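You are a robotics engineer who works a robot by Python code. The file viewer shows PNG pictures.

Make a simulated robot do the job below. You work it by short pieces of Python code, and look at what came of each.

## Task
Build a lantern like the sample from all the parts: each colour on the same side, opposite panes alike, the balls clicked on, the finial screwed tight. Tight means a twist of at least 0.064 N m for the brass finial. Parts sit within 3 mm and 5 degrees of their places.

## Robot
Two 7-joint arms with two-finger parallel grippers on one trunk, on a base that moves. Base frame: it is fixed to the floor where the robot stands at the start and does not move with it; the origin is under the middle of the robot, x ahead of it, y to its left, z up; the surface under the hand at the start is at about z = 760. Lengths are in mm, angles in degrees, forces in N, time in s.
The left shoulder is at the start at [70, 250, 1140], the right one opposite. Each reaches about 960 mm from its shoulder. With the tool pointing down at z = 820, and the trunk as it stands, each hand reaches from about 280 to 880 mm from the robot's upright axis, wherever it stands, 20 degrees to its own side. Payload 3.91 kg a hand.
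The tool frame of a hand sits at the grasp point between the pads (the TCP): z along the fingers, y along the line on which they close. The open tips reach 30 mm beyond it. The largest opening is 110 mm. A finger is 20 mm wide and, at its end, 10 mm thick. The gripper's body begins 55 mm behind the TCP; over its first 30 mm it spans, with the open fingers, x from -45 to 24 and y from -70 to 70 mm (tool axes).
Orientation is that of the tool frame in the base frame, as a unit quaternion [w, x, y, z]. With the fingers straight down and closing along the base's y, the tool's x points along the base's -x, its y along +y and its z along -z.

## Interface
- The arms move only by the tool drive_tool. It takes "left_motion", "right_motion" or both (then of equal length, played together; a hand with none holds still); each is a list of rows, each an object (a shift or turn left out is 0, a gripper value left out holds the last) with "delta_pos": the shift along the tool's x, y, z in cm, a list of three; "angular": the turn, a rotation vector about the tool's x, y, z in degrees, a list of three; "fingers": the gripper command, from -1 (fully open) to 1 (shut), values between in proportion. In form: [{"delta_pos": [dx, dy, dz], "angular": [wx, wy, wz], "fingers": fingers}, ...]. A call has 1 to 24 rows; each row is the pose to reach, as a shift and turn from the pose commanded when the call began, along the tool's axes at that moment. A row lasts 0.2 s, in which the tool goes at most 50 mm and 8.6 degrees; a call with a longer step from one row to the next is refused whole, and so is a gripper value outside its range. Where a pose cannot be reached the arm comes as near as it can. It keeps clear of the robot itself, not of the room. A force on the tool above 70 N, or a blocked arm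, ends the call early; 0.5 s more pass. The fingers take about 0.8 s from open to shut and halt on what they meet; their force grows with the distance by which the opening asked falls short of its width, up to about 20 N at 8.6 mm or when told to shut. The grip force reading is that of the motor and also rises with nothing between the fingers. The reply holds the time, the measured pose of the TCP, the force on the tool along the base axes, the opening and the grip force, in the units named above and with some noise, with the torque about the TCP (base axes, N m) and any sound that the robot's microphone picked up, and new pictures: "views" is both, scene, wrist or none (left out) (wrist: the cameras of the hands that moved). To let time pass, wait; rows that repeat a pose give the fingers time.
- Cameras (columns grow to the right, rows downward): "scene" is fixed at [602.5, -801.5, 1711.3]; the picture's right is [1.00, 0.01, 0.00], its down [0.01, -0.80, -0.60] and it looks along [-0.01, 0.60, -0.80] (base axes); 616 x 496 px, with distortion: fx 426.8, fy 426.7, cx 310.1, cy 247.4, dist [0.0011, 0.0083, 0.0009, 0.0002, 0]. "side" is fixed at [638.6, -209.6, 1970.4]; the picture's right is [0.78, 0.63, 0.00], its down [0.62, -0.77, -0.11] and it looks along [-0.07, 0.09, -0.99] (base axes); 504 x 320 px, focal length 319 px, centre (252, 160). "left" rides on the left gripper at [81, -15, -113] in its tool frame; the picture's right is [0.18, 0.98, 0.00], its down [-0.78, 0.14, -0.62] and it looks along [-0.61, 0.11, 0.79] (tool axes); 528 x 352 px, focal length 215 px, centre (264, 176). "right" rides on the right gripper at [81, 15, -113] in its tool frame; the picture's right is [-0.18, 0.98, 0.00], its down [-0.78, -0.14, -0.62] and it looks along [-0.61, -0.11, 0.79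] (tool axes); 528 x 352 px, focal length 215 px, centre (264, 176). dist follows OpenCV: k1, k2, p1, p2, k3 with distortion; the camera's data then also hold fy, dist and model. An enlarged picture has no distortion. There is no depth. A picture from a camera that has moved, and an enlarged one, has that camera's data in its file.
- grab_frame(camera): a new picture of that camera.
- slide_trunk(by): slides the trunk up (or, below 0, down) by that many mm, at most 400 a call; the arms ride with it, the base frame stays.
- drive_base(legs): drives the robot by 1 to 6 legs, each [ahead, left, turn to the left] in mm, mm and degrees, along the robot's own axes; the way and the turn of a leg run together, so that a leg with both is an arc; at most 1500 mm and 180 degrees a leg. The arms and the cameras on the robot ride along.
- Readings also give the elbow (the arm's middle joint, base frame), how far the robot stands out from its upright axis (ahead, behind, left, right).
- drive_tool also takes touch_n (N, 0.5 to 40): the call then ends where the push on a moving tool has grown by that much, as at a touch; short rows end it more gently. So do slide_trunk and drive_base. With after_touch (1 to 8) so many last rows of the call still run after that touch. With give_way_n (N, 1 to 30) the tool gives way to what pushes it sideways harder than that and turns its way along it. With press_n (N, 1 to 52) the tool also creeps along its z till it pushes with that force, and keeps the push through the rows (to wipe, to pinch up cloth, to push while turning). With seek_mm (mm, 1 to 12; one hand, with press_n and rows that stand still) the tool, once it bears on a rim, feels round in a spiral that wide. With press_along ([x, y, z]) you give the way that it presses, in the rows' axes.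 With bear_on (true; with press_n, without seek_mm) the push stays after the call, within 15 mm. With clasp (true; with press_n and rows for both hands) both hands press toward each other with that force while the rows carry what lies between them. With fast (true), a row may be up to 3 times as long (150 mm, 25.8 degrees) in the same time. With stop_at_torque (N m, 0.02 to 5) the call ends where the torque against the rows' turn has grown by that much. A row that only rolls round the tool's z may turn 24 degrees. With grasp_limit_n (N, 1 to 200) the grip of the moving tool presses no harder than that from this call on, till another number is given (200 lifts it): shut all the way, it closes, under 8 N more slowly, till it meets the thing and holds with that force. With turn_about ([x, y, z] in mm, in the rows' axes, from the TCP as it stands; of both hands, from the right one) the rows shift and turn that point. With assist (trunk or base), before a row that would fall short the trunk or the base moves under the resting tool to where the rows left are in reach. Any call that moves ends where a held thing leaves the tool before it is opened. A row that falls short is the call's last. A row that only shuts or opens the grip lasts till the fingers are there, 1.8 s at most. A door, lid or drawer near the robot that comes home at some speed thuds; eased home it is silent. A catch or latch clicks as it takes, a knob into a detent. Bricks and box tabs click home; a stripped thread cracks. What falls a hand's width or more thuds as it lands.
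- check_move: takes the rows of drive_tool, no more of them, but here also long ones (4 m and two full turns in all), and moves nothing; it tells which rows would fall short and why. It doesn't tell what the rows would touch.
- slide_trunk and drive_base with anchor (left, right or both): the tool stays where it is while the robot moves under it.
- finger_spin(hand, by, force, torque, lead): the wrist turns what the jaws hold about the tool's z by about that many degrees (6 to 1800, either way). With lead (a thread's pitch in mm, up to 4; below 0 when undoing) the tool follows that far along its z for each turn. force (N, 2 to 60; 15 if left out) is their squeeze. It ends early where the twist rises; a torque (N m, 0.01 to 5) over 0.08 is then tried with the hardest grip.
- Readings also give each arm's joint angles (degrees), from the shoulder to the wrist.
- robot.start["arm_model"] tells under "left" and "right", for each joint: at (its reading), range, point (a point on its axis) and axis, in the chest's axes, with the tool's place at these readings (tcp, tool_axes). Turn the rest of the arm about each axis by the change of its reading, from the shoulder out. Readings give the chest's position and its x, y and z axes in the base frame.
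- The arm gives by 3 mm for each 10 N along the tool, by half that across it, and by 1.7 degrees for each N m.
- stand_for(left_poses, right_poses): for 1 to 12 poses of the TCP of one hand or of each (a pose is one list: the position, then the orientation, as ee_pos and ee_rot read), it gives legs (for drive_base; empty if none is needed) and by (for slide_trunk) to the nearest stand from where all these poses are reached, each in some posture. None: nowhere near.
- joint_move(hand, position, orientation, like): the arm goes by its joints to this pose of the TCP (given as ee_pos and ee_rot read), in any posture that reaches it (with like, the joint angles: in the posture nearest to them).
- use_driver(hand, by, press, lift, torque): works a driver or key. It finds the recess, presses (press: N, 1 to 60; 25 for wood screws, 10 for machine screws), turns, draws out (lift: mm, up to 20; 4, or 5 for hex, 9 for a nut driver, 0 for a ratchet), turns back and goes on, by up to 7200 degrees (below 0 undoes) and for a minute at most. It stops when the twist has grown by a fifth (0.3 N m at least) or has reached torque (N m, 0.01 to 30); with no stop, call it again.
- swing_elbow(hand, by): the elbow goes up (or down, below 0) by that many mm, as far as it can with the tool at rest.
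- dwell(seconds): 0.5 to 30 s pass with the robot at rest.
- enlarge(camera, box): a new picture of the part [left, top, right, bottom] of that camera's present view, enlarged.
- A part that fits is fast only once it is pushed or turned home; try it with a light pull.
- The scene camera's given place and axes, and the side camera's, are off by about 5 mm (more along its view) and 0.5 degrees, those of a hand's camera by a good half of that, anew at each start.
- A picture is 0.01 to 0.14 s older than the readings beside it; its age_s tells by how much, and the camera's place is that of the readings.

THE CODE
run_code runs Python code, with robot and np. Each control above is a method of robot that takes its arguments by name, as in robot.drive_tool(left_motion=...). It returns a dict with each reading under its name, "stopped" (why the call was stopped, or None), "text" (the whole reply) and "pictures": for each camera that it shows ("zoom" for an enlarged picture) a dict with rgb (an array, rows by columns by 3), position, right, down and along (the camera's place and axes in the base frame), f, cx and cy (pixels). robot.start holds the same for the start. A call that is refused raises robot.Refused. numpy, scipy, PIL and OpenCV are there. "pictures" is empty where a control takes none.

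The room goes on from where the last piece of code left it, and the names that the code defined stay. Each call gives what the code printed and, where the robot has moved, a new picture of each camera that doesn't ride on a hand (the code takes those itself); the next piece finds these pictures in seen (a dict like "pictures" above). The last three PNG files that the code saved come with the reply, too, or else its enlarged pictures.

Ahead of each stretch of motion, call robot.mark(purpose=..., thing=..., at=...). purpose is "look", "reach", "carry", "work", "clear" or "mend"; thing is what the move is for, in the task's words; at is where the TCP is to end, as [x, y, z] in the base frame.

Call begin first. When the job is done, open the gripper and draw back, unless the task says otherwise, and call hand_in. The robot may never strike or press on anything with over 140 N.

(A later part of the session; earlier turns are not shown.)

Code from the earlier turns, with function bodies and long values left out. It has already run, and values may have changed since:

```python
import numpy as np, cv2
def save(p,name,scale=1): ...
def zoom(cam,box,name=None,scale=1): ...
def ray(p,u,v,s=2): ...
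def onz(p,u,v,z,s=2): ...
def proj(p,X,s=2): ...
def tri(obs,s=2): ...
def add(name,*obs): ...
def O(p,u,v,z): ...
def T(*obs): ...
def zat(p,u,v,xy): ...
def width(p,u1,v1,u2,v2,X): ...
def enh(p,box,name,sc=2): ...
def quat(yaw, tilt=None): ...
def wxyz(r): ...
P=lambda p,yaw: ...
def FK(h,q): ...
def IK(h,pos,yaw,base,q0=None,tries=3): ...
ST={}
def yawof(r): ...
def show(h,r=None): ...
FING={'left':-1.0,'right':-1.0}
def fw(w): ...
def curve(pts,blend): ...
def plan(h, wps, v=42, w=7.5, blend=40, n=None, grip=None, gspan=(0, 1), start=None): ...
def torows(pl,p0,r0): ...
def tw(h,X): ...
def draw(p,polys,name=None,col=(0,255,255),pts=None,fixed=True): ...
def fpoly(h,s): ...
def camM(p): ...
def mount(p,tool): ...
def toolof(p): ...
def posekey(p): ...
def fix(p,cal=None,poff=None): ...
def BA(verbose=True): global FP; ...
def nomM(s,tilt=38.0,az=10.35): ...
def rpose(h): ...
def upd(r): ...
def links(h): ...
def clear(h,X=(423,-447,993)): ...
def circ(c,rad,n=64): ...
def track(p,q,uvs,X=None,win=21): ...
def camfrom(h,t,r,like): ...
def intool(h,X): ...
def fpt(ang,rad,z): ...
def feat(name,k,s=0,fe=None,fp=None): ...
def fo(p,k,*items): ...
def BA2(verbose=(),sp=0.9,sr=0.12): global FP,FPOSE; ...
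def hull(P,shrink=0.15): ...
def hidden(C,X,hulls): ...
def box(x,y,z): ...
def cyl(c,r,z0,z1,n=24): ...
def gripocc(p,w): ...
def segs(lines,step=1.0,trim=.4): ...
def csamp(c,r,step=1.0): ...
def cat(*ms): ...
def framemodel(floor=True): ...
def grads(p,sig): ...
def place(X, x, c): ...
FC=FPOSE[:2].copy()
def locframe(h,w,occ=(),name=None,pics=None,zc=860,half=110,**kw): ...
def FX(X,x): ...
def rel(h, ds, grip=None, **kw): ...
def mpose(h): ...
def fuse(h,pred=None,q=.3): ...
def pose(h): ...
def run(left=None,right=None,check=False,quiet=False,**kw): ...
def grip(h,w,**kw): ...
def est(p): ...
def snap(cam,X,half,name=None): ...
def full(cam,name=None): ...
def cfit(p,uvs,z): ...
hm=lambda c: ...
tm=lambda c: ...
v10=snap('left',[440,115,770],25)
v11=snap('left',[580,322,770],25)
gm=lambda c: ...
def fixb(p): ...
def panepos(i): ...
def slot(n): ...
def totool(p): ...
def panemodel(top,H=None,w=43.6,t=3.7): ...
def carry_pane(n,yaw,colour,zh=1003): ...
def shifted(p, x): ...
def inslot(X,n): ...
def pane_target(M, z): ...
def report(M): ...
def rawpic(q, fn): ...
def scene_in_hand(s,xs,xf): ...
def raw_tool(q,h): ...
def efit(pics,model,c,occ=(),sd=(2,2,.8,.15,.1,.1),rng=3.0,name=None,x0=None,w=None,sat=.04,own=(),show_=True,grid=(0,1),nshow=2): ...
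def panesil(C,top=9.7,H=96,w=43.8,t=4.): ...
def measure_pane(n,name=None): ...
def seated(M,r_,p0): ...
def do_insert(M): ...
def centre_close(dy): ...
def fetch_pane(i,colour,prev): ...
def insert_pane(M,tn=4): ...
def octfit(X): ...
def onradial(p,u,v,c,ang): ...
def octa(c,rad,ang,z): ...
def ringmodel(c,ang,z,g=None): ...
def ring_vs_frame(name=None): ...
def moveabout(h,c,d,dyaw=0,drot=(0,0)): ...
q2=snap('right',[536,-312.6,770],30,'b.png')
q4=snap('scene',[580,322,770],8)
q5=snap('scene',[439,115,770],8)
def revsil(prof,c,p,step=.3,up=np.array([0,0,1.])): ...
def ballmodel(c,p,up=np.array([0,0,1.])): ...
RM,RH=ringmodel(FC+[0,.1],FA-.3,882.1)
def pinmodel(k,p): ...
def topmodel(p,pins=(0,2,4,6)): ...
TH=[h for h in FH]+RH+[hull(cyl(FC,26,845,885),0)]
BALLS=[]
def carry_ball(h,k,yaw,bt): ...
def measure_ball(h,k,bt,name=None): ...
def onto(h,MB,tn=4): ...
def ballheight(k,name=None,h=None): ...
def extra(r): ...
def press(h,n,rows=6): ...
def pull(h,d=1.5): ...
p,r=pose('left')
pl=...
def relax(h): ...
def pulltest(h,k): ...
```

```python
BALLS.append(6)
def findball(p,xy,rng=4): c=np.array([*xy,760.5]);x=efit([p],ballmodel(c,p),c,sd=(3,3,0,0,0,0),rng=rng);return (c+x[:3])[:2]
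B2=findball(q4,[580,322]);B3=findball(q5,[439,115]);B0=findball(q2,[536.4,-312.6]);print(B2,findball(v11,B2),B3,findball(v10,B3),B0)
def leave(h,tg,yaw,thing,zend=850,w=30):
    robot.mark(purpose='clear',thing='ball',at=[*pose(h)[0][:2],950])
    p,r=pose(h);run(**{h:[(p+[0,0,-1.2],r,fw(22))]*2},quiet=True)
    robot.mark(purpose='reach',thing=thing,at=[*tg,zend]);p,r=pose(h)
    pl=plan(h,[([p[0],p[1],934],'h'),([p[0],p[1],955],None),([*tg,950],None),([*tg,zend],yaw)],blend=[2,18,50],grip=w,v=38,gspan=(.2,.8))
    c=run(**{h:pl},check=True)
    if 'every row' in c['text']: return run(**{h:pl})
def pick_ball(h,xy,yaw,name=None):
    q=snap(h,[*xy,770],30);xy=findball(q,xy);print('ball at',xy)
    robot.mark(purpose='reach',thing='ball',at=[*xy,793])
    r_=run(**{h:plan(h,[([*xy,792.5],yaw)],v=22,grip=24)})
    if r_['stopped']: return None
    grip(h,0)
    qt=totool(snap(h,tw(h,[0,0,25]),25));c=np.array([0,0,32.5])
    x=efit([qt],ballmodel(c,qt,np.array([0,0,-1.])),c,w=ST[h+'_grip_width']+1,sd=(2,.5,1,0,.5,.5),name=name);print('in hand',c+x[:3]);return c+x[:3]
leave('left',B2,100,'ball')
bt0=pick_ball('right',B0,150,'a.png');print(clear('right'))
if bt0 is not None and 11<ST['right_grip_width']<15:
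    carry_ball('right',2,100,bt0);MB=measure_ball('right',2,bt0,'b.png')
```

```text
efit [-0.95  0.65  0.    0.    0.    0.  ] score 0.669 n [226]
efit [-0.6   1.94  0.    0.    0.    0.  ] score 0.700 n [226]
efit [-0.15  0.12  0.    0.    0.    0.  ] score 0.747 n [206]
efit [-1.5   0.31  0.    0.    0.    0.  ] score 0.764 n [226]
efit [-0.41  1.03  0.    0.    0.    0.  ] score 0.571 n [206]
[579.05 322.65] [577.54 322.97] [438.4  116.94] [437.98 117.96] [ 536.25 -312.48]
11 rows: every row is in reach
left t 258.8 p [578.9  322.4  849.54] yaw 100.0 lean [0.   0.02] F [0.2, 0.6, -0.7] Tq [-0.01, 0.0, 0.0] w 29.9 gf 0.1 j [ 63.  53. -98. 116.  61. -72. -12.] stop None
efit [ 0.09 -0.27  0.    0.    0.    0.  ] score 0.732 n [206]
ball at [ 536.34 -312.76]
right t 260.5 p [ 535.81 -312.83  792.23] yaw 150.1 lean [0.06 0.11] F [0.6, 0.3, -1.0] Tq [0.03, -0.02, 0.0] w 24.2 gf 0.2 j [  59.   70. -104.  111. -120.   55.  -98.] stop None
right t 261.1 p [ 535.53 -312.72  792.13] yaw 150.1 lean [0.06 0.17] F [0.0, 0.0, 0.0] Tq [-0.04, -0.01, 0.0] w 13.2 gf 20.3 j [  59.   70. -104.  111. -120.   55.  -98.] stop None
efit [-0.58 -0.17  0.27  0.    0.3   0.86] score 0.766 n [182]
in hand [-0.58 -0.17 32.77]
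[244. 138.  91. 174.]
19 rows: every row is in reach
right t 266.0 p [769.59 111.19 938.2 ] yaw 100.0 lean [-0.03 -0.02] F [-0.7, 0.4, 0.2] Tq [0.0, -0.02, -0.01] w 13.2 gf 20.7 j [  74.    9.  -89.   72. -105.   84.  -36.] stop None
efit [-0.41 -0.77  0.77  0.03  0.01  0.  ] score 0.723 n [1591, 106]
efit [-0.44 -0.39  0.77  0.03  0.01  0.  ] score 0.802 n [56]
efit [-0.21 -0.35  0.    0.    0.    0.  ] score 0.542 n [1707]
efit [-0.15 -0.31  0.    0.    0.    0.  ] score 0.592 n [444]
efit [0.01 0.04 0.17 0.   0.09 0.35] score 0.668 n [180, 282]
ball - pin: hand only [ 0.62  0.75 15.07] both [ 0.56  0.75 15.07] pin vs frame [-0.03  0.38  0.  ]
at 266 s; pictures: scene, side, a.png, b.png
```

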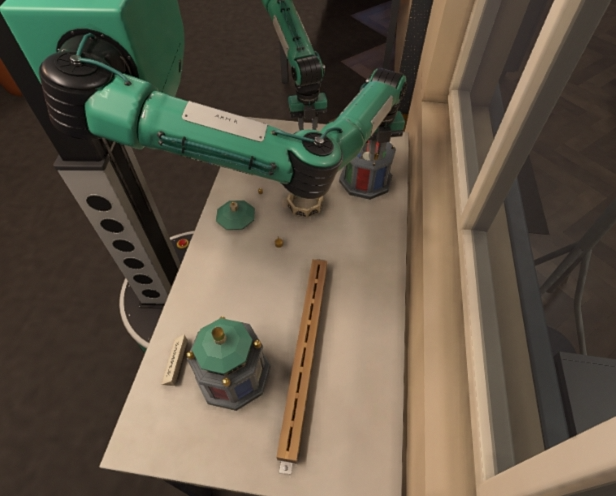

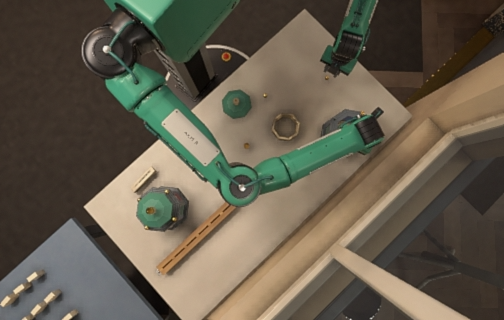

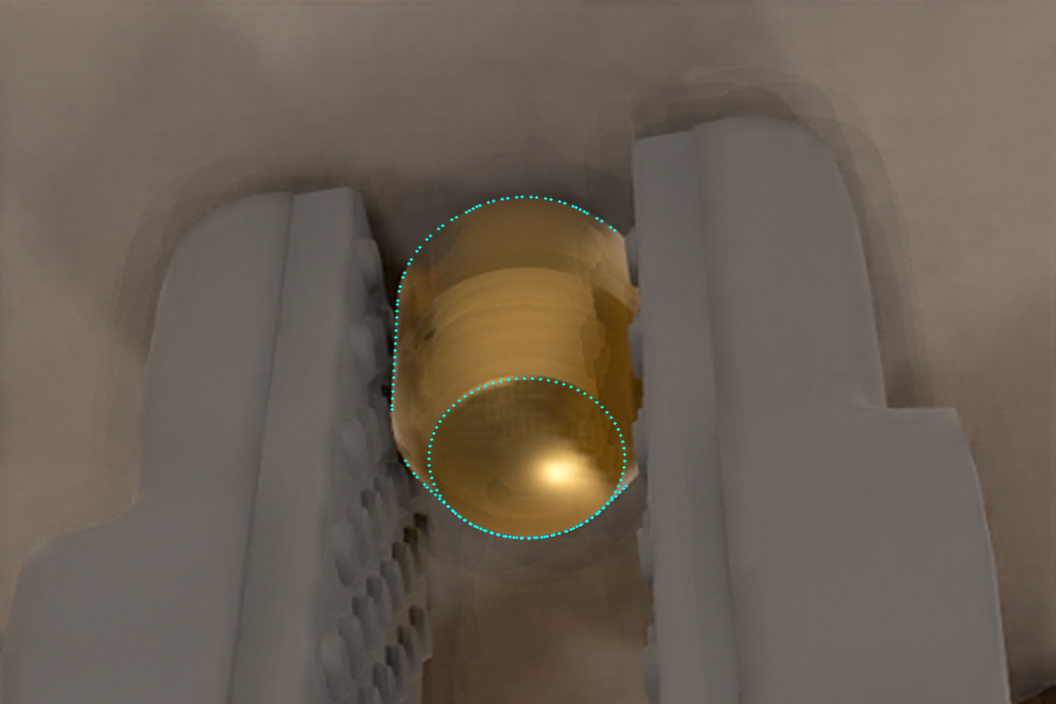

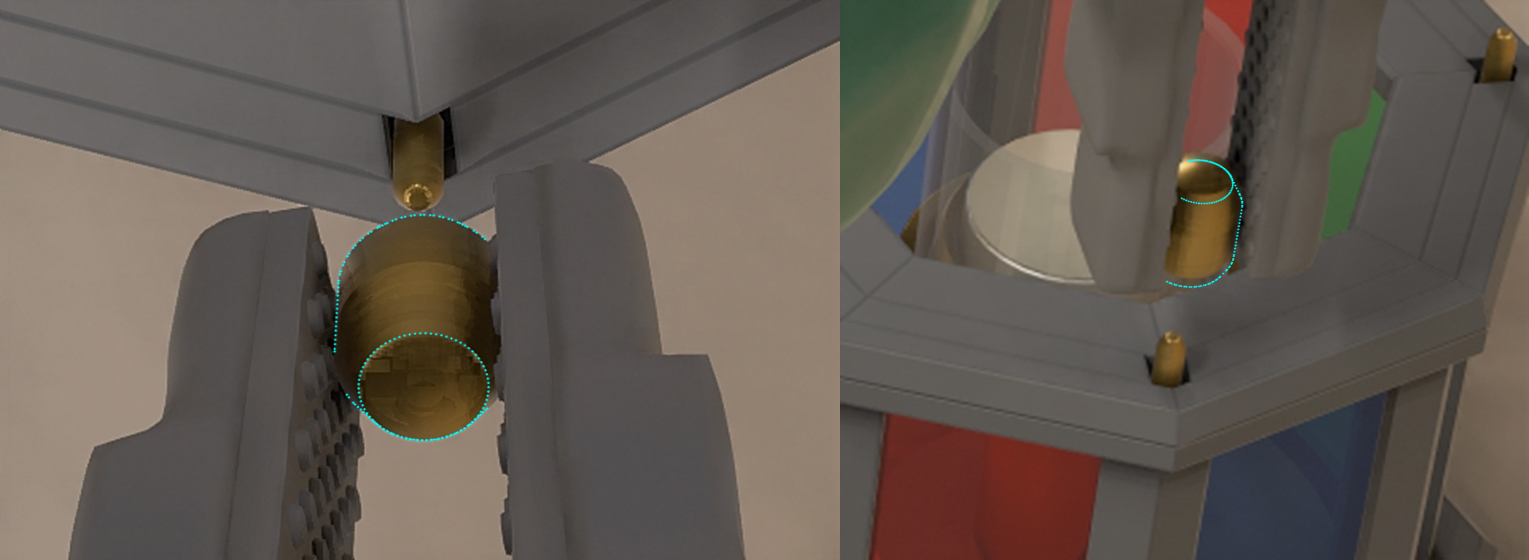

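```python
import inspect
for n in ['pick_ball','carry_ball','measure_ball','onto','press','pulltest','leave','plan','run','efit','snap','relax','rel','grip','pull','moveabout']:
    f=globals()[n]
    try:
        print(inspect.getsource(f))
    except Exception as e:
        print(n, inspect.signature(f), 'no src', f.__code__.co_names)
print(MB)
print(pose('right'), pose('left'))
```

```text
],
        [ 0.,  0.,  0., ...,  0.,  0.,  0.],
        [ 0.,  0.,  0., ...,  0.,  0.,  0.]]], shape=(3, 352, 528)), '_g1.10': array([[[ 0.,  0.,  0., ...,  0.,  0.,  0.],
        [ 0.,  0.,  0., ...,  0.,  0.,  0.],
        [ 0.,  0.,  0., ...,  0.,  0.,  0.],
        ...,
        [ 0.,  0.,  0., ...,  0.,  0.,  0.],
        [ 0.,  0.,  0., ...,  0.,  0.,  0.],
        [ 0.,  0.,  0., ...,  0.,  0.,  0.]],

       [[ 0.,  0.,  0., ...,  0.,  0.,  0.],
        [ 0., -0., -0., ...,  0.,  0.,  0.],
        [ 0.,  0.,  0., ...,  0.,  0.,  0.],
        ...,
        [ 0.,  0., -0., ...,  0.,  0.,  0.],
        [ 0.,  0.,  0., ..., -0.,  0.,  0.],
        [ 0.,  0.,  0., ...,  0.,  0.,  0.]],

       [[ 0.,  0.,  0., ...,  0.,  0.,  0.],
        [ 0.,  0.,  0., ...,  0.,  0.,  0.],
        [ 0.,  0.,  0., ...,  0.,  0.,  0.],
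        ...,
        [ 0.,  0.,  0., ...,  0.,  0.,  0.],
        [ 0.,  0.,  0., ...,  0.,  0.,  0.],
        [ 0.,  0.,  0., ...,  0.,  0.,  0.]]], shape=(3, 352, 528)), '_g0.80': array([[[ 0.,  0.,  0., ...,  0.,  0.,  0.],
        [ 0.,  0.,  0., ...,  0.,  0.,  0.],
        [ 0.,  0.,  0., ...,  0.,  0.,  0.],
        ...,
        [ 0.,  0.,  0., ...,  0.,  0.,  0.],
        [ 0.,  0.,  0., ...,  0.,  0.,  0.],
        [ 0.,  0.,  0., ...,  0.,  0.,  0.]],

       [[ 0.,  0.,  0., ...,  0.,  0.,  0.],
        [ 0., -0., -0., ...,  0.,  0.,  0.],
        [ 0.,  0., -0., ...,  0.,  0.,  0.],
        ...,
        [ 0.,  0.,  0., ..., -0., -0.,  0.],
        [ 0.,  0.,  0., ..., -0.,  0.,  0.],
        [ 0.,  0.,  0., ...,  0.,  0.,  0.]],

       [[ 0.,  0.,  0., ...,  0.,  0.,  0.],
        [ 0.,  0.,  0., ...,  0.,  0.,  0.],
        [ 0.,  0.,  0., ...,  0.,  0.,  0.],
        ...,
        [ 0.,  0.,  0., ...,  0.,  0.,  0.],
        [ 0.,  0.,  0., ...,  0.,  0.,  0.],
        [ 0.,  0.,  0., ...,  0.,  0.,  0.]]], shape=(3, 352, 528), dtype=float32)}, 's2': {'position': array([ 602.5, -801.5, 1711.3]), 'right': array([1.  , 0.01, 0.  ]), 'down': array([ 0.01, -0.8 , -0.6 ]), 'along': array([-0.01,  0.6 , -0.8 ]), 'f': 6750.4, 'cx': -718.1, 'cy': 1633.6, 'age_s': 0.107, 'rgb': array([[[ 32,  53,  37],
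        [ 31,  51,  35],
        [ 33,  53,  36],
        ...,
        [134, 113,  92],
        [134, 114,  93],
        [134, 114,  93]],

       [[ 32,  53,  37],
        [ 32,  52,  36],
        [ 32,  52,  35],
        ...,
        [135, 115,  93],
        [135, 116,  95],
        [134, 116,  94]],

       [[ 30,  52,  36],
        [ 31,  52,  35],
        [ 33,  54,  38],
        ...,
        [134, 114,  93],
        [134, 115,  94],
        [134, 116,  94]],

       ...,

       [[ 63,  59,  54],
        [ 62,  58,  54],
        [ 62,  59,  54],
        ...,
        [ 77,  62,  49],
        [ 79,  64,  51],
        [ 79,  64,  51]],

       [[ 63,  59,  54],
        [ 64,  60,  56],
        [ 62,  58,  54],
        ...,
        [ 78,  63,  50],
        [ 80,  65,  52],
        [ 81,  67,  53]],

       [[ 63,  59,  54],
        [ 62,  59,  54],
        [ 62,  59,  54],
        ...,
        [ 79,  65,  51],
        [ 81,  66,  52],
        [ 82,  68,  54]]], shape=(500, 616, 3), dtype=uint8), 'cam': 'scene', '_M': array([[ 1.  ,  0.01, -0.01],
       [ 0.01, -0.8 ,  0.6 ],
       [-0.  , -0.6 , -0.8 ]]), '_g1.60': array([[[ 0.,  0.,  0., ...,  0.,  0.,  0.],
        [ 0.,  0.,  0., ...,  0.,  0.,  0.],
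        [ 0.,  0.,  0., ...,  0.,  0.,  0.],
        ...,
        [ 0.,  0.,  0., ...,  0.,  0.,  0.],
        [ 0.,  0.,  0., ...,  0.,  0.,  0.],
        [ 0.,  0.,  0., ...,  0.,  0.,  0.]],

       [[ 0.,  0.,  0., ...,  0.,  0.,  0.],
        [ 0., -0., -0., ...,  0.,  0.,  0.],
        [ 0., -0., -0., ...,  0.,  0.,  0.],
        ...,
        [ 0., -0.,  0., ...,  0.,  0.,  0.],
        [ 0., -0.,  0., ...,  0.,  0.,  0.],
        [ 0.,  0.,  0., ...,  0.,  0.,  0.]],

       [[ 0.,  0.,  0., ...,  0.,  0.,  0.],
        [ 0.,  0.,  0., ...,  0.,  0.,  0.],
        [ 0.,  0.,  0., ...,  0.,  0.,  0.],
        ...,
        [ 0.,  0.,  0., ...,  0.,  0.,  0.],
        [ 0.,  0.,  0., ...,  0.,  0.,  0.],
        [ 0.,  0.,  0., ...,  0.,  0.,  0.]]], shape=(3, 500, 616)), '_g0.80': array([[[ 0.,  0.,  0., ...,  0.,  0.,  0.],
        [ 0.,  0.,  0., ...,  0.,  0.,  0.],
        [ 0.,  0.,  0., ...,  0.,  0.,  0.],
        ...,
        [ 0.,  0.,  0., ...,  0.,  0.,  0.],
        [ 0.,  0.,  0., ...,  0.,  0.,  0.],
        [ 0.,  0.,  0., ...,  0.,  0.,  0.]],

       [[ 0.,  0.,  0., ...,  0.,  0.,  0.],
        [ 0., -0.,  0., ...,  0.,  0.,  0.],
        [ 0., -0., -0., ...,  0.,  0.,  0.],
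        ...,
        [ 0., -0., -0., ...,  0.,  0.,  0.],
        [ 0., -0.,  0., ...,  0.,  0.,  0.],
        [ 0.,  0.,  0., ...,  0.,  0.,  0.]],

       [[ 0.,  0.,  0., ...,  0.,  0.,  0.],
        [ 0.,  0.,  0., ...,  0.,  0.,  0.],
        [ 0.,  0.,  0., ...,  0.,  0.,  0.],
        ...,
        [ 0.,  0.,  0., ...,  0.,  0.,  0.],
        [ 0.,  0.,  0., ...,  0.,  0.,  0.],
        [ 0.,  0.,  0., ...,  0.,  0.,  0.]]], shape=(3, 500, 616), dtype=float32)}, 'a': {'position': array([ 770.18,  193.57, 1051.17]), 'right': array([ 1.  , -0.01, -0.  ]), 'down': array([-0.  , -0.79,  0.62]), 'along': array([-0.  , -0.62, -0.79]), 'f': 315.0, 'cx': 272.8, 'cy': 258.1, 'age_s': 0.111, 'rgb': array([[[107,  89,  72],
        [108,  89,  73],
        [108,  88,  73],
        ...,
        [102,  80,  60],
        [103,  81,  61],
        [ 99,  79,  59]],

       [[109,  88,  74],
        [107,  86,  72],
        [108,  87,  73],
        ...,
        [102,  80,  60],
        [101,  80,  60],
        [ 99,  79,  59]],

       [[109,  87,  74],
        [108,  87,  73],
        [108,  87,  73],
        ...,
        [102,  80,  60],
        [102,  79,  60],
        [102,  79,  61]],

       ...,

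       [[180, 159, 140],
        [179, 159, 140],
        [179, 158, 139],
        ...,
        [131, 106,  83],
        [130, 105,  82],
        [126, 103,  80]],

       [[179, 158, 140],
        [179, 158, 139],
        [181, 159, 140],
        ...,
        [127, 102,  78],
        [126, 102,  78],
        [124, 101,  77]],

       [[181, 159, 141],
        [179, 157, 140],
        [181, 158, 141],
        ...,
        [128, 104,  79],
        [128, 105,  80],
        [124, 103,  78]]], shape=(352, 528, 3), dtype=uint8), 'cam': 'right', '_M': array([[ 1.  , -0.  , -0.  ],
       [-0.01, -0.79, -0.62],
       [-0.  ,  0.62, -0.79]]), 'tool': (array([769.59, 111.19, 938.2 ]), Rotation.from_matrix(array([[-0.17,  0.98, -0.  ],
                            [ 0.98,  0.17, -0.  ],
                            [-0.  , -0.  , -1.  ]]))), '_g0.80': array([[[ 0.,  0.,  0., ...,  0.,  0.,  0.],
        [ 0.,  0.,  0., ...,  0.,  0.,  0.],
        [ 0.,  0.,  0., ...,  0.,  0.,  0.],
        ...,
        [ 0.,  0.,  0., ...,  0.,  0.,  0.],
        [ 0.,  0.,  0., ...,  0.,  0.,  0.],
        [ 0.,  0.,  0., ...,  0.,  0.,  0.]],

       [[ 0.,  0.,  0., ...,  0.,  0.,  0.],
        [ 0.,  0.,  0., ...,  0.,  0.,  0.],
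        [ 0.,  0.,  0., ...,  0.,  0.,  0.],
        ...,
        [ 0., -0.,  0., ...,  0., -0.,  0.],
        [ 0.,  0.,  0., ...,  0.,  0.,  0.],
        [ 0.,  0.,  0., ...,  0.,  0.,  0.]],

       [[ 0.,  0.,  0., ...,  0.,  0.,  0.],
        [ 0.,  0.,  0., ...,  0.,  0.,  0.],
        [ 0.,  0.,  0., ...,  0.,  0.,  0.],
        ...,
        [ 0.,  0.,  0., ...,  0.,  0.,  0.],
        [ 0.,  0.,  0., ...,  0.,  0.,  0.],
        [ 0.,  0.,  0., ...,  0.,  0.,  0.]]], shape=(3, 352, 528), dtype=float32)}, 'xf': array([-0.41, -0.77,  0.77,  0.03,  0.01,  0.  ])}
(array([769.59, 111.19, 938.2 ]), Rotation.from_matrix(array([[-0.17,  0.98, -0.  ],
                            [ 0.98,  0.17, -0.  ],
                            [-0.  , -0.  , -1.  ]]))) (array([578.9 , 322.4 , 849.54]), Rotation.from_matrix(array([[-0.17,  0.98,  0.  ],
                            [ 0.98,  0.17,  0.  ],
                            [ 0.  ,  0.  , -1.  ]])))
at 266 s; pictures: none, as the robot has not moved
```

```python
MB=measure_ball('right',2,bt0,'a.png')
```

```text
efit [-0.41 -0.77  0.78  0.03  0.01 -0.  ] score 0.723 n [1591, 106]
efit [-0.44 -0.39  0.78  0.03  0.01 -0.  ] score 0.801 n [56]
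efit [-0.22 -0.35  0.    0.01  0.    0.  ] score 0.541 n [1707]
efit [-0.16 -0.33  0.    0.01  0.    0.  ] score 0.591 n [444]
efit [0.01 0.05 0.21 0.   0.06 0.42] score 0.674 n [180, 282]
ball - pin: hand only [ 0.64  0.67 14.95] both [ 0.55  0.76 15.1 ] pin vs frame [-0.03  0.38  0.  ]
at 266 s; pictures: a.png
```

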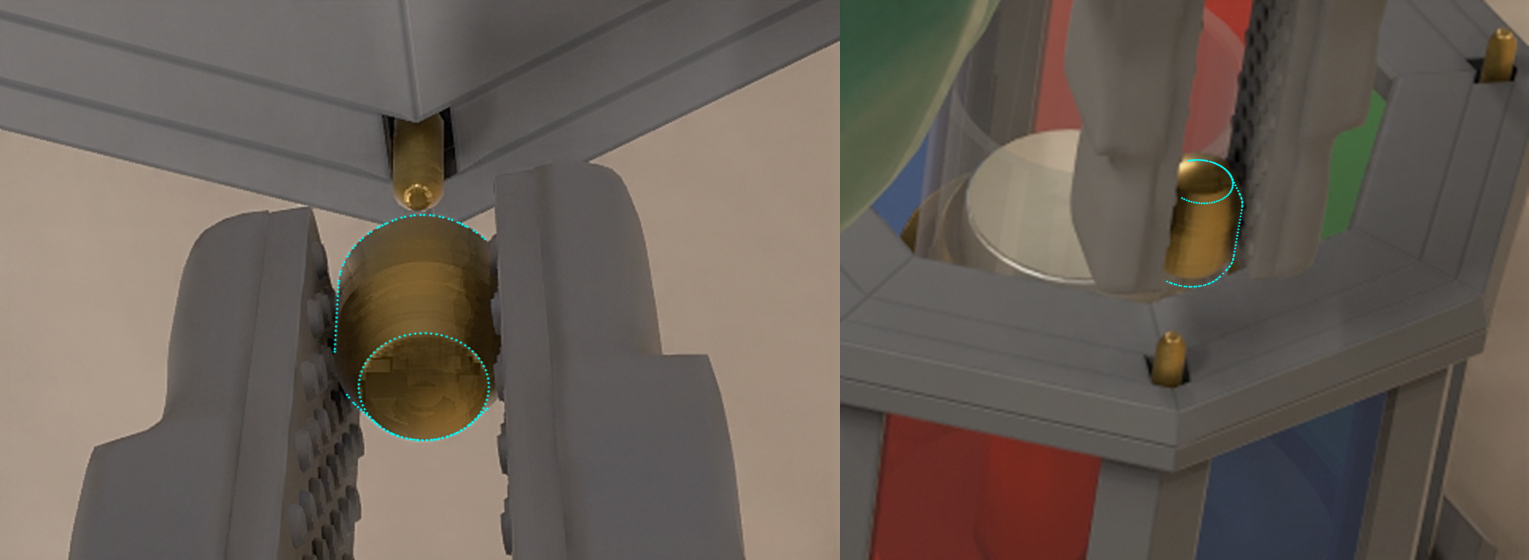

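```python
def measure_ball(h,k,bt,name=None):
    t,r=pose(h);w=ST[h+'_grip_width'];c=t+r.apply(bt);tip=feat('tip',k)
    bo=[hull(cyl(c,7.5,c[2]-.5,c[2]+18),0)]+[hull(cyl(feat('tip',j),7.5,882,900),0) for j in BALLS]
    pins=[j for j in(0,2,4,6) if j not in BALLS]
    a=snap(h,(np.array([*FC,870.])+tip)/2,120);b=snap(h,(c+tip)/2+[0,0,8],30);s=snap('scene',[*FC,865],38);s2=snap('scene',(c+tip)/2+[0,0,5],14)
    xf=efit([a,b],[topmodel(a,pins),topmodel(b,pins)],[*FC,876],occ=bo,own=TH,w=w)
    xp=efit([b],pinmodel(k,b),[*FC,876],occ=bo,w=w,x0=xf,sd=(.4,.4,0,0,0,0),rng=.6);P_=FX(tip,xp)
    go=gripocc(a,w)
    xs=efit([s],topmodel(s,pins),[*FC,876],own=TH,occ=bo+go,sd=(2,2,0,.3,0,0),rng=1.5)
    xs2=efit([s2],cat(pinmodel(k,s2),pinmodel(k,s2),RM),[*FC,876],own=RH,occ=bo+go,x0=xs,sd=(.4,.4,0,0,0,0),rng=0)
    sh=scene_in_hand(s2,xs2,xp)
    x1=efit([b],ballmodel(c,b),c,w=w+1,sd=(1,1,1,0,.3,.3),rng=1.2,show_=False)
    go2=gripocc(a,w+1.5);mb=ballmodel(c,sh);vis=~hidden(sh['position'],mb[0],go2)
    ray=b['position']-c;ray/=np.linalg.norm(ray);res=[]
    M=[ballmodel(c,b),(np.tile(mb[0][vis],(2,1)),np.tile(mb[1][vis],(2,1)))]
    for s_ in(-2.1,-1.4,-.7,0,.7,1.4,2.1):
        x0=x1.copy();x0[:3]+=ray*s_
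        x=efit([b,sh],M,c,w=w+1,sd=(1,1,1.5,0,.3,.3),rng=0,x0=x0,show_=False);res.append((efit.score,x));print('  start',s_,'score %.3f'%efit.score,c+x[:3]-P_)
    x=max(res,key=lambda a:a[0])[1]
    x=efit([b,sh],M,c,w=w+1,sd=(1,1,1.5,0,.3,.3),rng=0,x0=x,name=name)
    print('ball - pin: hand only',c+x1[:3]-P_,'both',c+x[:3]-P_,'pin vs frame',P_-FX(tip,xf))
    return dict(d=c+x[:3]-P_,c=c+x[:3],pin=P_)
MB=measure_ball('right',2,bt0,'a.png')
```

```text
efit [-0.42 -0.77  0.77  0.03  0.01 -0.  ] score 0.722 n [1591, 106]
efit [-0.44 -0.39  0.77  0.03  0.01 -0.  ] score 0.802 n [56]
efit [-0.22 -0.38  0.    0.01  0.    0.  ] score 0.542 n [1707]
efit [-0.16 -0.31  0.    0.01  0.    0.  ] score 0.591 n [444]
  start -2.1 score 0.601 [ 0.4  -0.16 13.69]
  start -1.4 score 0.647 [ 0.59  0.39 14.5 ]
  start -0.7 score 0.669 [ 0.55  0.74 15.07]
  start 0 score 0.672 [ 0.55  0.75 15.07]
  start 0.7 score 0.769 [ 0.59  1.4  16.11]
  start 1.4 score 0.770 [ 0.59  1.41 16.11]
  start 2.1 score 0.770 [ 0.59  1.41 16.11]
efit [ 0.04  0.68  1.22  0.   -0.1   0.36] score 0.769 n [181, 282]
ball - pin: hand only [ 0.63  0.76 15.09] both [ 0.58  1.4  16.12] pin vs frame [-0.02  0.38  0.  ]
at 266 s; pictures: a.png
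```

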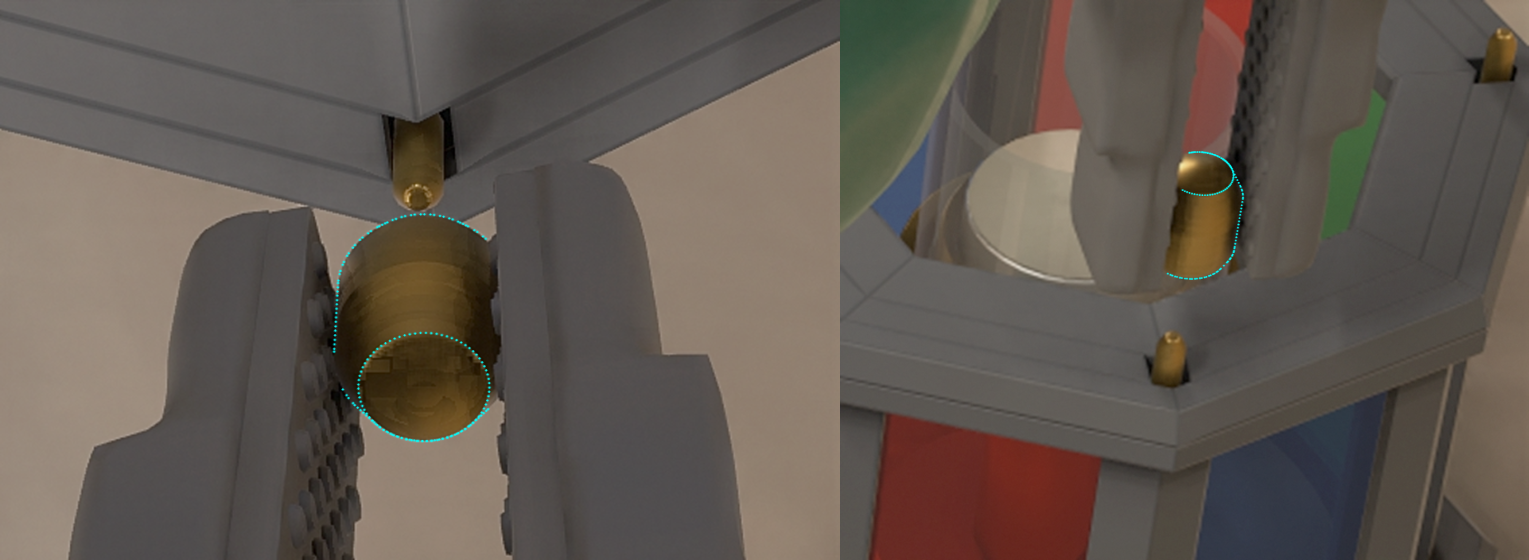

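```python
robot.mark(purpose='carry',thing='ball',at=[769.0,109.8,915])
r_=onto('right',MB)
g=ballheight(2,'a.png','right')
```

```text
right t 268.4 p [769.94 109.98 915.21] yaw 100.0 lean [-0.08  0.02] F [-0.7, -0.1, -0.5] Tq [0.01, 0.0, -0.01] w 13.2 gf 20.5 j [  73.    9.  -90.   71. -106.   82.  -36.] stop stopped in row 9 (right hand): the force on the tool changed by as much as was asked; the commanded pose now lies on the row's line, as far along as the tool got
["stopped in row 9 (right hand): the force on the tool changed by as much as was asked; the commanded pose now lies on the row's line, as far along as the tool got"]
travel [  0.35  -1.21 -22.99] to seat 23.817459608756916
ball 2 gap 0.78 score 0.75
at 268 s; pictures: scene, side, a.png
```

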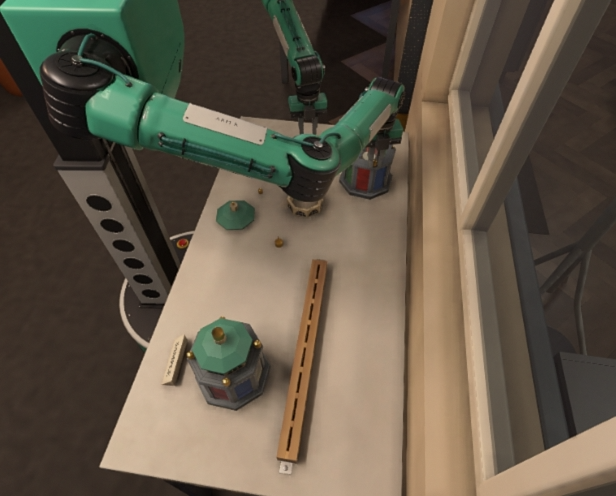

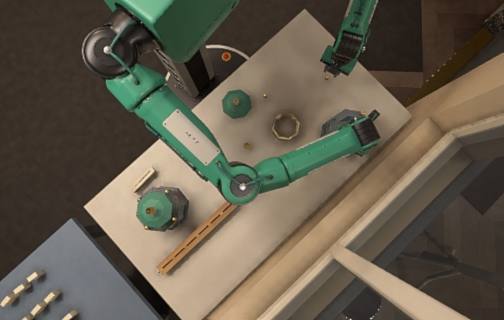

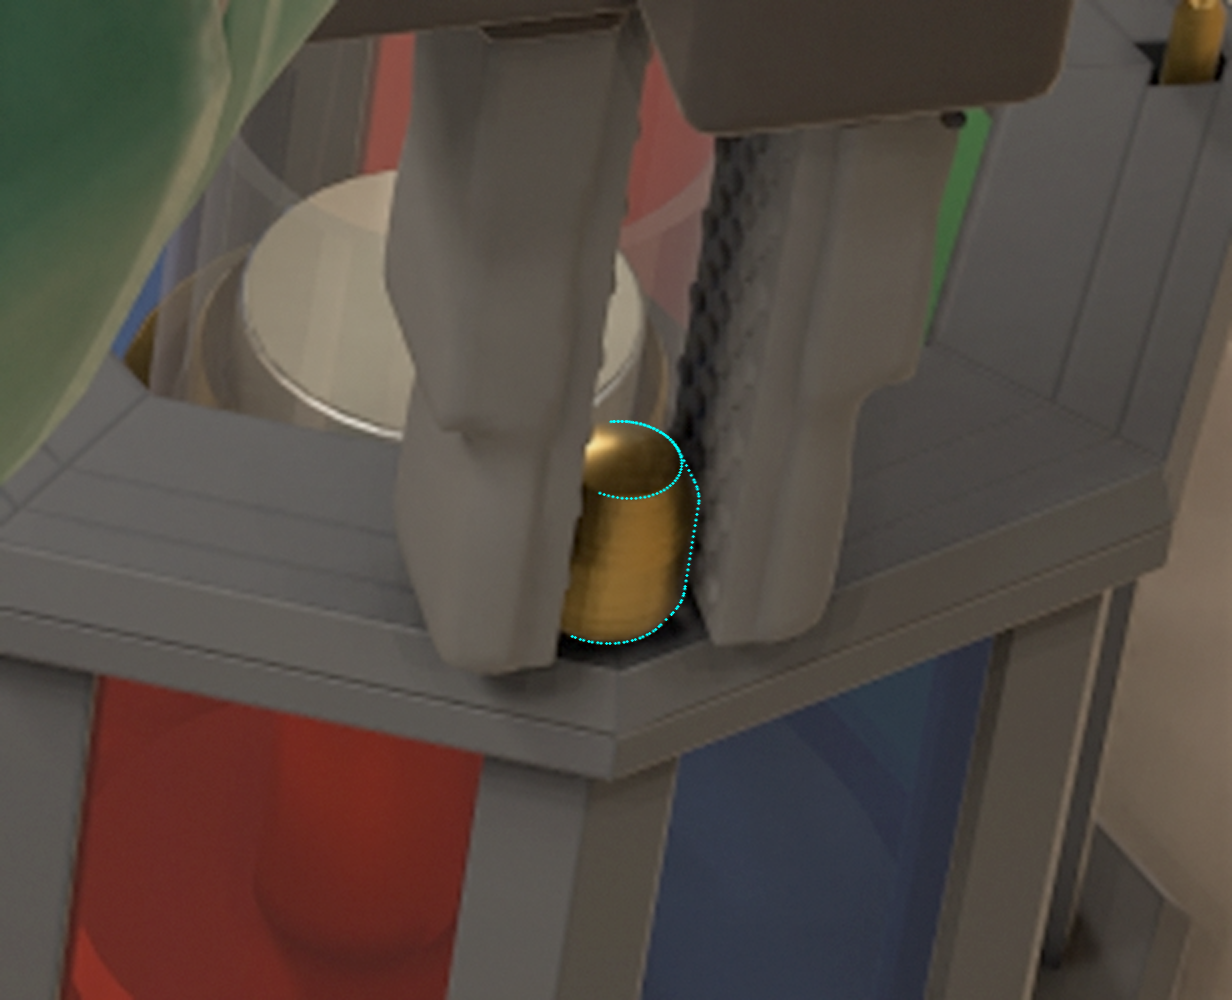

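```python
def thumb(h,zt=932.5):
    p,r=pose(h);robot.mark(purpose='work',thing='ball',at=[p[0],p[1],929])
    dz=zt-p[2]
    rows=[(p+[0,0,dz*a_],r,f) for a_,f in[(0,fw(20)),(0,fw(20)),(.15,fw(20)),(.55,fw(20)),(.9,fw(20)),(1,fw(14)),(1,1),(1,1)]]
    r_=run(**{h:rows})
    if r_['stopped']: return r_
    return press(h,22,8)
r_=thumb('right')
g=ballheight(2,'a.png','right')
```

```text
right t 270.8 p [769.65 109.24 932.21] yaw 100.0 lean [-0.1  -0.06] F [0.2, -0.7, -0.3] Tq [-0.02, 0.02, 0.0] w 0.0 gf 15.2 j [  74.    9.  -90.   72. -105.   83.  -36.] stop None
['heard: snap']
right t 272.8 p [768.85 108.71 930.58] yaw 99.9 lean [ 0.22 -0.12] F [-0.5, -3.6, 22.3] Tq [-0.08, 0.0, -0.01] w 0.0 gf 15.5 j [  74.    9.  -90.   72. -105.   83.  -36.] stop None
[]
ball 2 gap 0.98 score 0.79
at 273 s; pictures: scene, side, a.png
```

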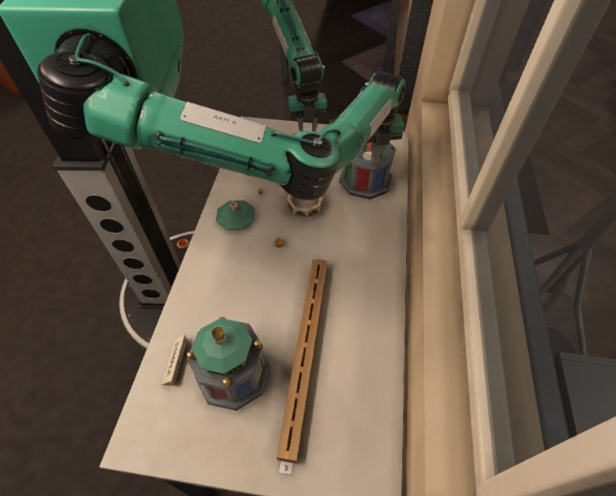

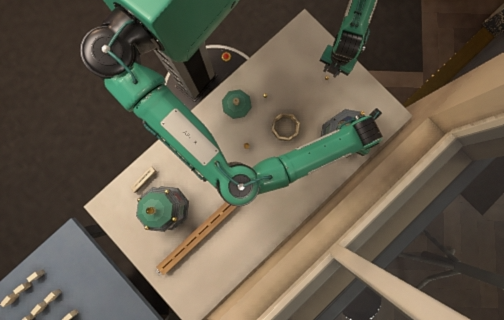

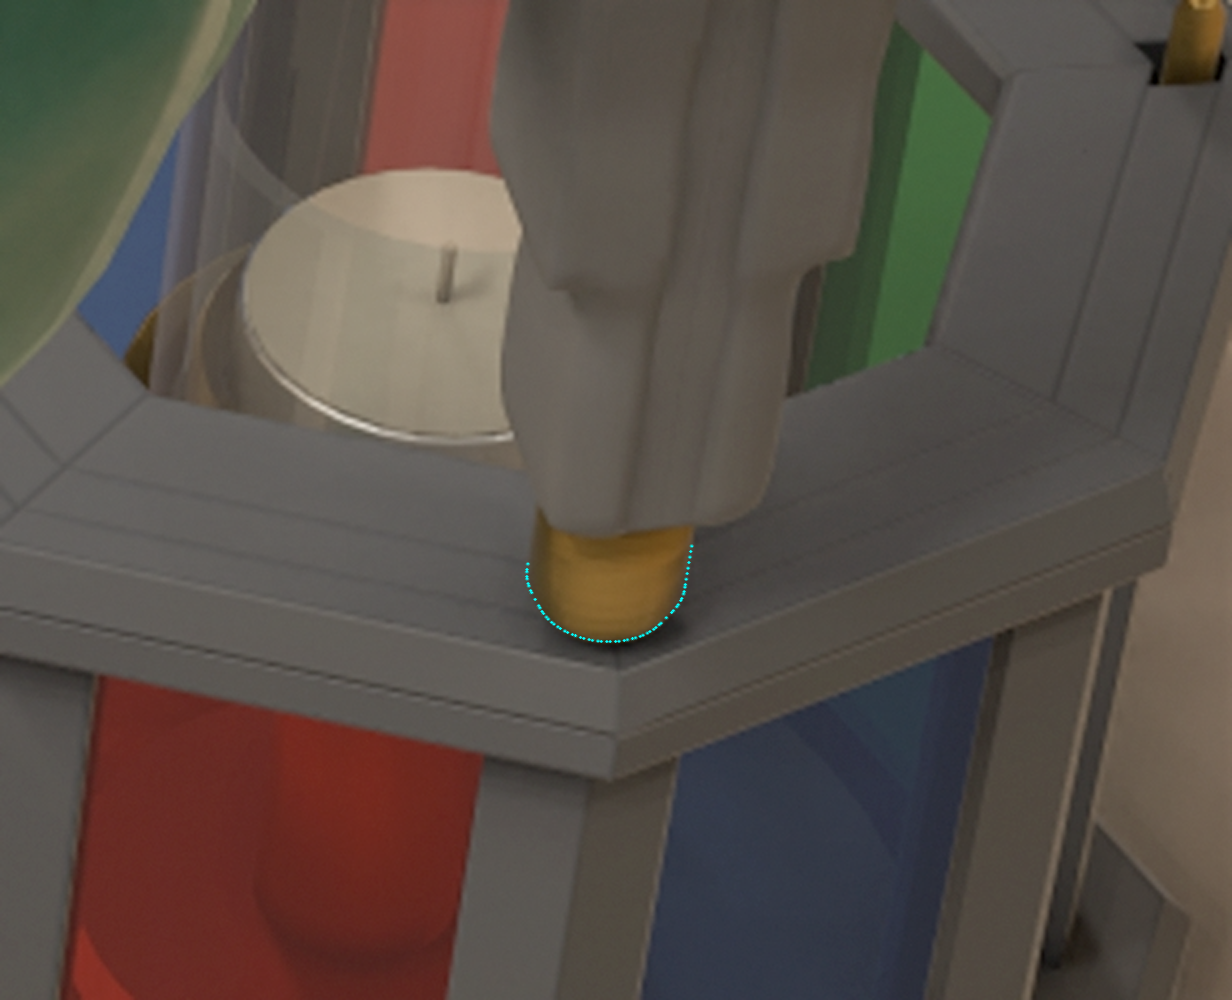

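```python
res=pulltest('right',2);print(res)
```

```text
right t 274.0 p [769.22 109.81 935.09] yaw 100.0 lean [-0.22 -0.15] F [-0.1, 0.4, -0.8] Tq [-0.02, 0.0, -0.04] w 21.8 gf 0.0 j [  74.    9.  -90.   72. -104.   83.  -36.] stop None
[]
regrip [ -0.3   -0.84 -18.01]
right t 276.1 p [768.74 108.49 917.11] yaw 100.0 lean [-0.22 -0.21] F [3.0, 0.5, -0.6] Tq [-0.01, -0.07, -0.01] w 13.4 gf 20.2 j [  73.    9.  -90.   71. -105.   82.  -36.] stop None
right t 277.2 p [768.6  108.01 917.15] yaw 100.0 lean [-0.32 -0.23] F [-0.8, 1.5, -3.1] Tq [0.0, -0.03, -0.03] w 13.4 gf 19.9 j [  73.    9.  -90.   71. -105.   82.  -36.] stop None
[] ['left_mean force: [-0.09, -0.22, 0.14]', 'right_mean force: [0.07, 0.58, -2.36]']
ball 2 gap 0.71 score 0.75
(-2.36, np.float64(0.7136535476893189))
at 277 s; pictures: scene, side, a.png
```

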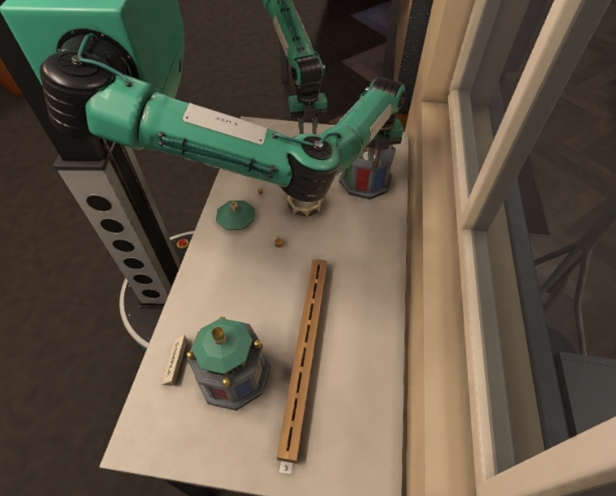

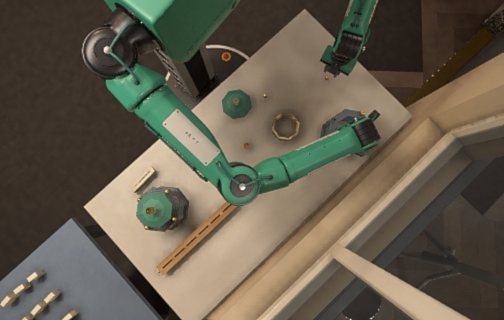

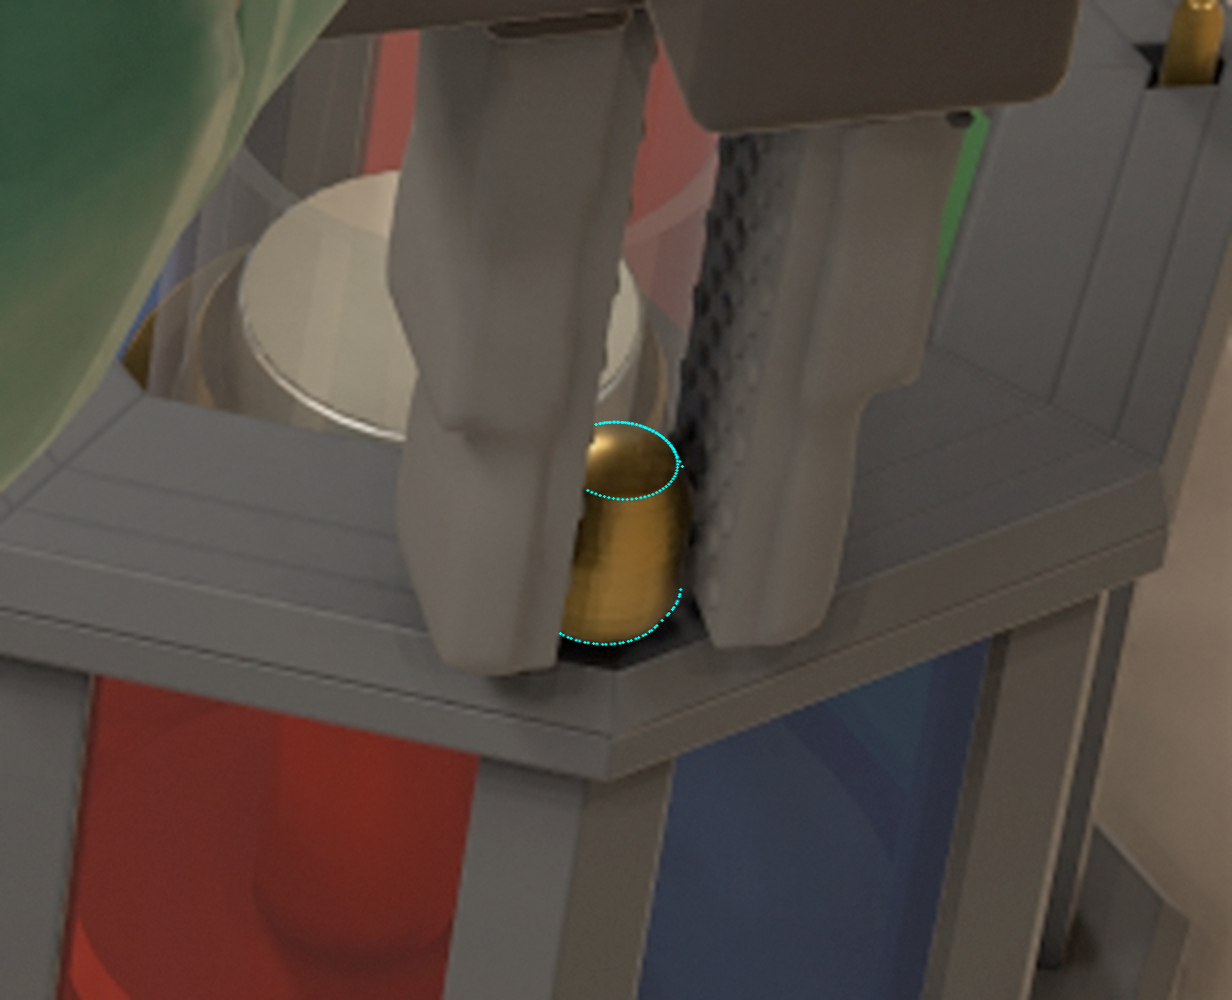

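```python
BALLS.append(2)
r_=leave('right',(505.6,-80.9),15,'finial',zend=860,w=44)
print(clear('right'))
if r_ is not None and not r_['stopped']:
    bt2=pick_ball('left',B2,100,'a.png')
```

```text
14 rows: every row is in reach
right t 281.9 p [505.94 -79.95 860.05] yaw 15.0 lean [-0.02  0.08] F [0.5, -0.7, 0.5] Tq [-0.02, -0.01, -0.01] w 44.1 gf 0.0 j [  52.   46.  -90.  126. -128.   83.   67.] stop None
[113. 112. 155. 377.]
efit [-0.5  -0.34  0.    0.    0.    0.  ] score 0.637 n [206]
ball at [578.55 322.32]
left t 284.3 p [578.68 322.38 792.45] yaw 100.0 lean [-0.    0.01] F [-0.4, 0.1, -0.2] Tq [-0.01, 0.03, 0.0] w 24.3 gf 0.0 j [  59.   50. -100.  110.   58.  -66.  -12.] stop None
left t 285.0 p [578.61 322.24 792.45] yaw 99.9 lean [-0.02  0.01] F [-0.6, -0.3, -0.5] Tq [-0.01, -0.04, 0.05] w 13.6 gf 20.0 j [  59.   50. -100.  110.   58.  -67.  -12.] stop None
efit [ 0.55  0.03  1.28  0.   -0.1   0.15] score 0.761 n [195]
in hand [ 0.55  0.03 33.78]
at 285 s; pictures: scene, side, a.png
```

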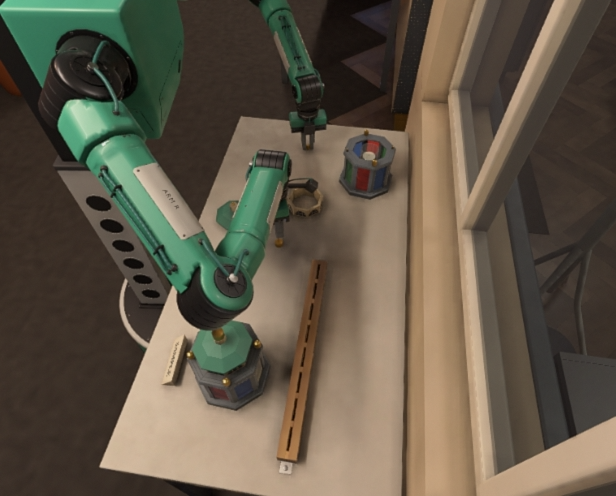

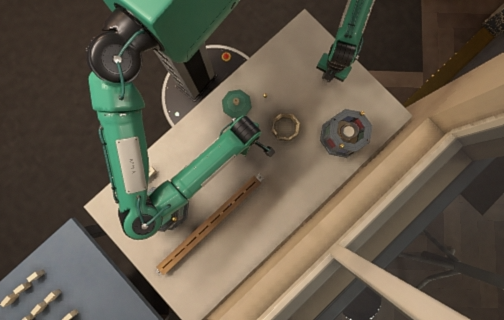

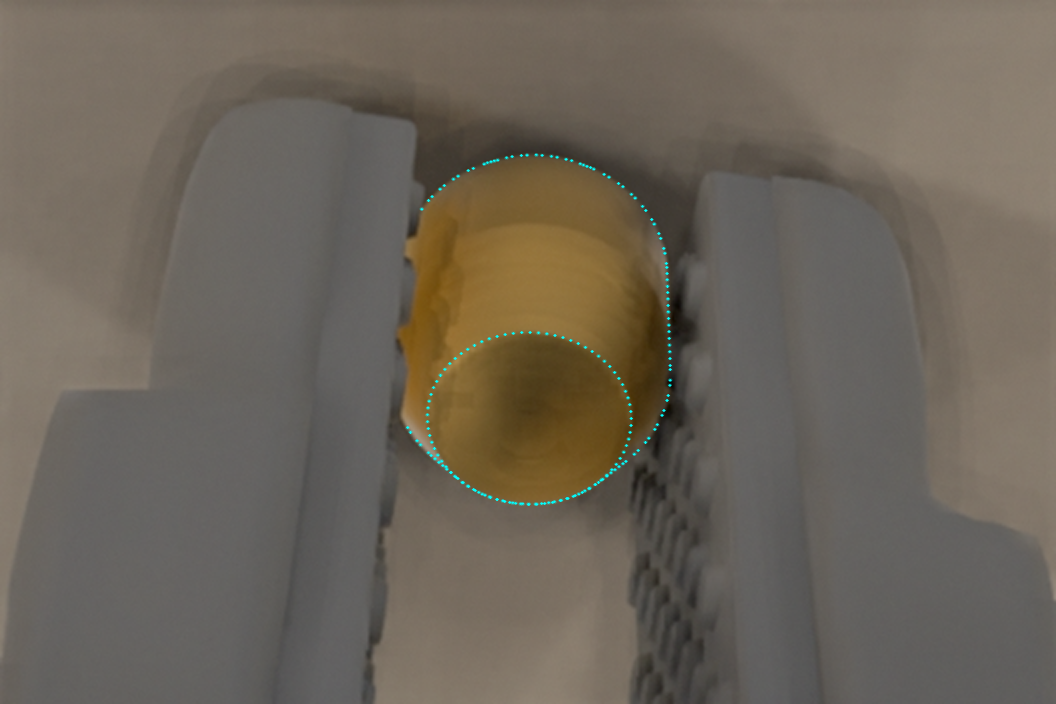

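```python
r_=carry_ball('left',4,92,bt2)
if r_ is not None and not r_['stopped']:
    MB=measure_ball('left',4,bt2,'a.png')
```

```text
14 rows: every row is in reach
left t 288.2 p [829.64 182.76 939.87] yaw 92.0 lean [-0.03  0.02] F [-0.9, 0.2, -0.9] Tq [0.03, 0.02, -0.01] w 13.1 gf 20.1 j [ 76.  20. -89.  69.  79. -81. -38.] stop None
efit [-1.05  0.12 -0.35 -0.06  0.02 -0.03] score 0.702 n [1483, 178]
efit [-1.1   0.15 -0.35 -0.06  0.02 -0.03] score 0.795 n [113]
efit [-0.44 -0.45  0.   -0.12  0.    0.  ] score 0.632 n [2019]
efit [-0.14  0.03  0.   -0.12  0.    0.  ] score 0.642 n [391]
  start -2.1 score 0.571 [ 1.75 -1.25 15.34]
  start -1.4 score 0.571 [ 1.75 -1.25 15.34]
  start -0.7 score 0.830 [ 1.42 -0.3  16.97]
  start 0 score 0.830 [ 1.43 -0.3  16.97]
  start 0.7 score 0.829 [ 1.43 -0.3  16.97]
  start 1.4 score 0.829 [ 1.41 -0.3  16.98]
  start 2.1 score 0.828 [ 1.4  -0.3  16.98]
efit [-0.1   0.14  0.34  0.   -0.1  -0.  ] score 0.829 n [170, 308]
ball - pin: hand only [ 1.55 -0.74 16.21] both [ 1.42 -0.3  16.97] pin vs frame [-0.05  0.03  0.  ]
at 288 s; pictures: scene, side, a.png
```

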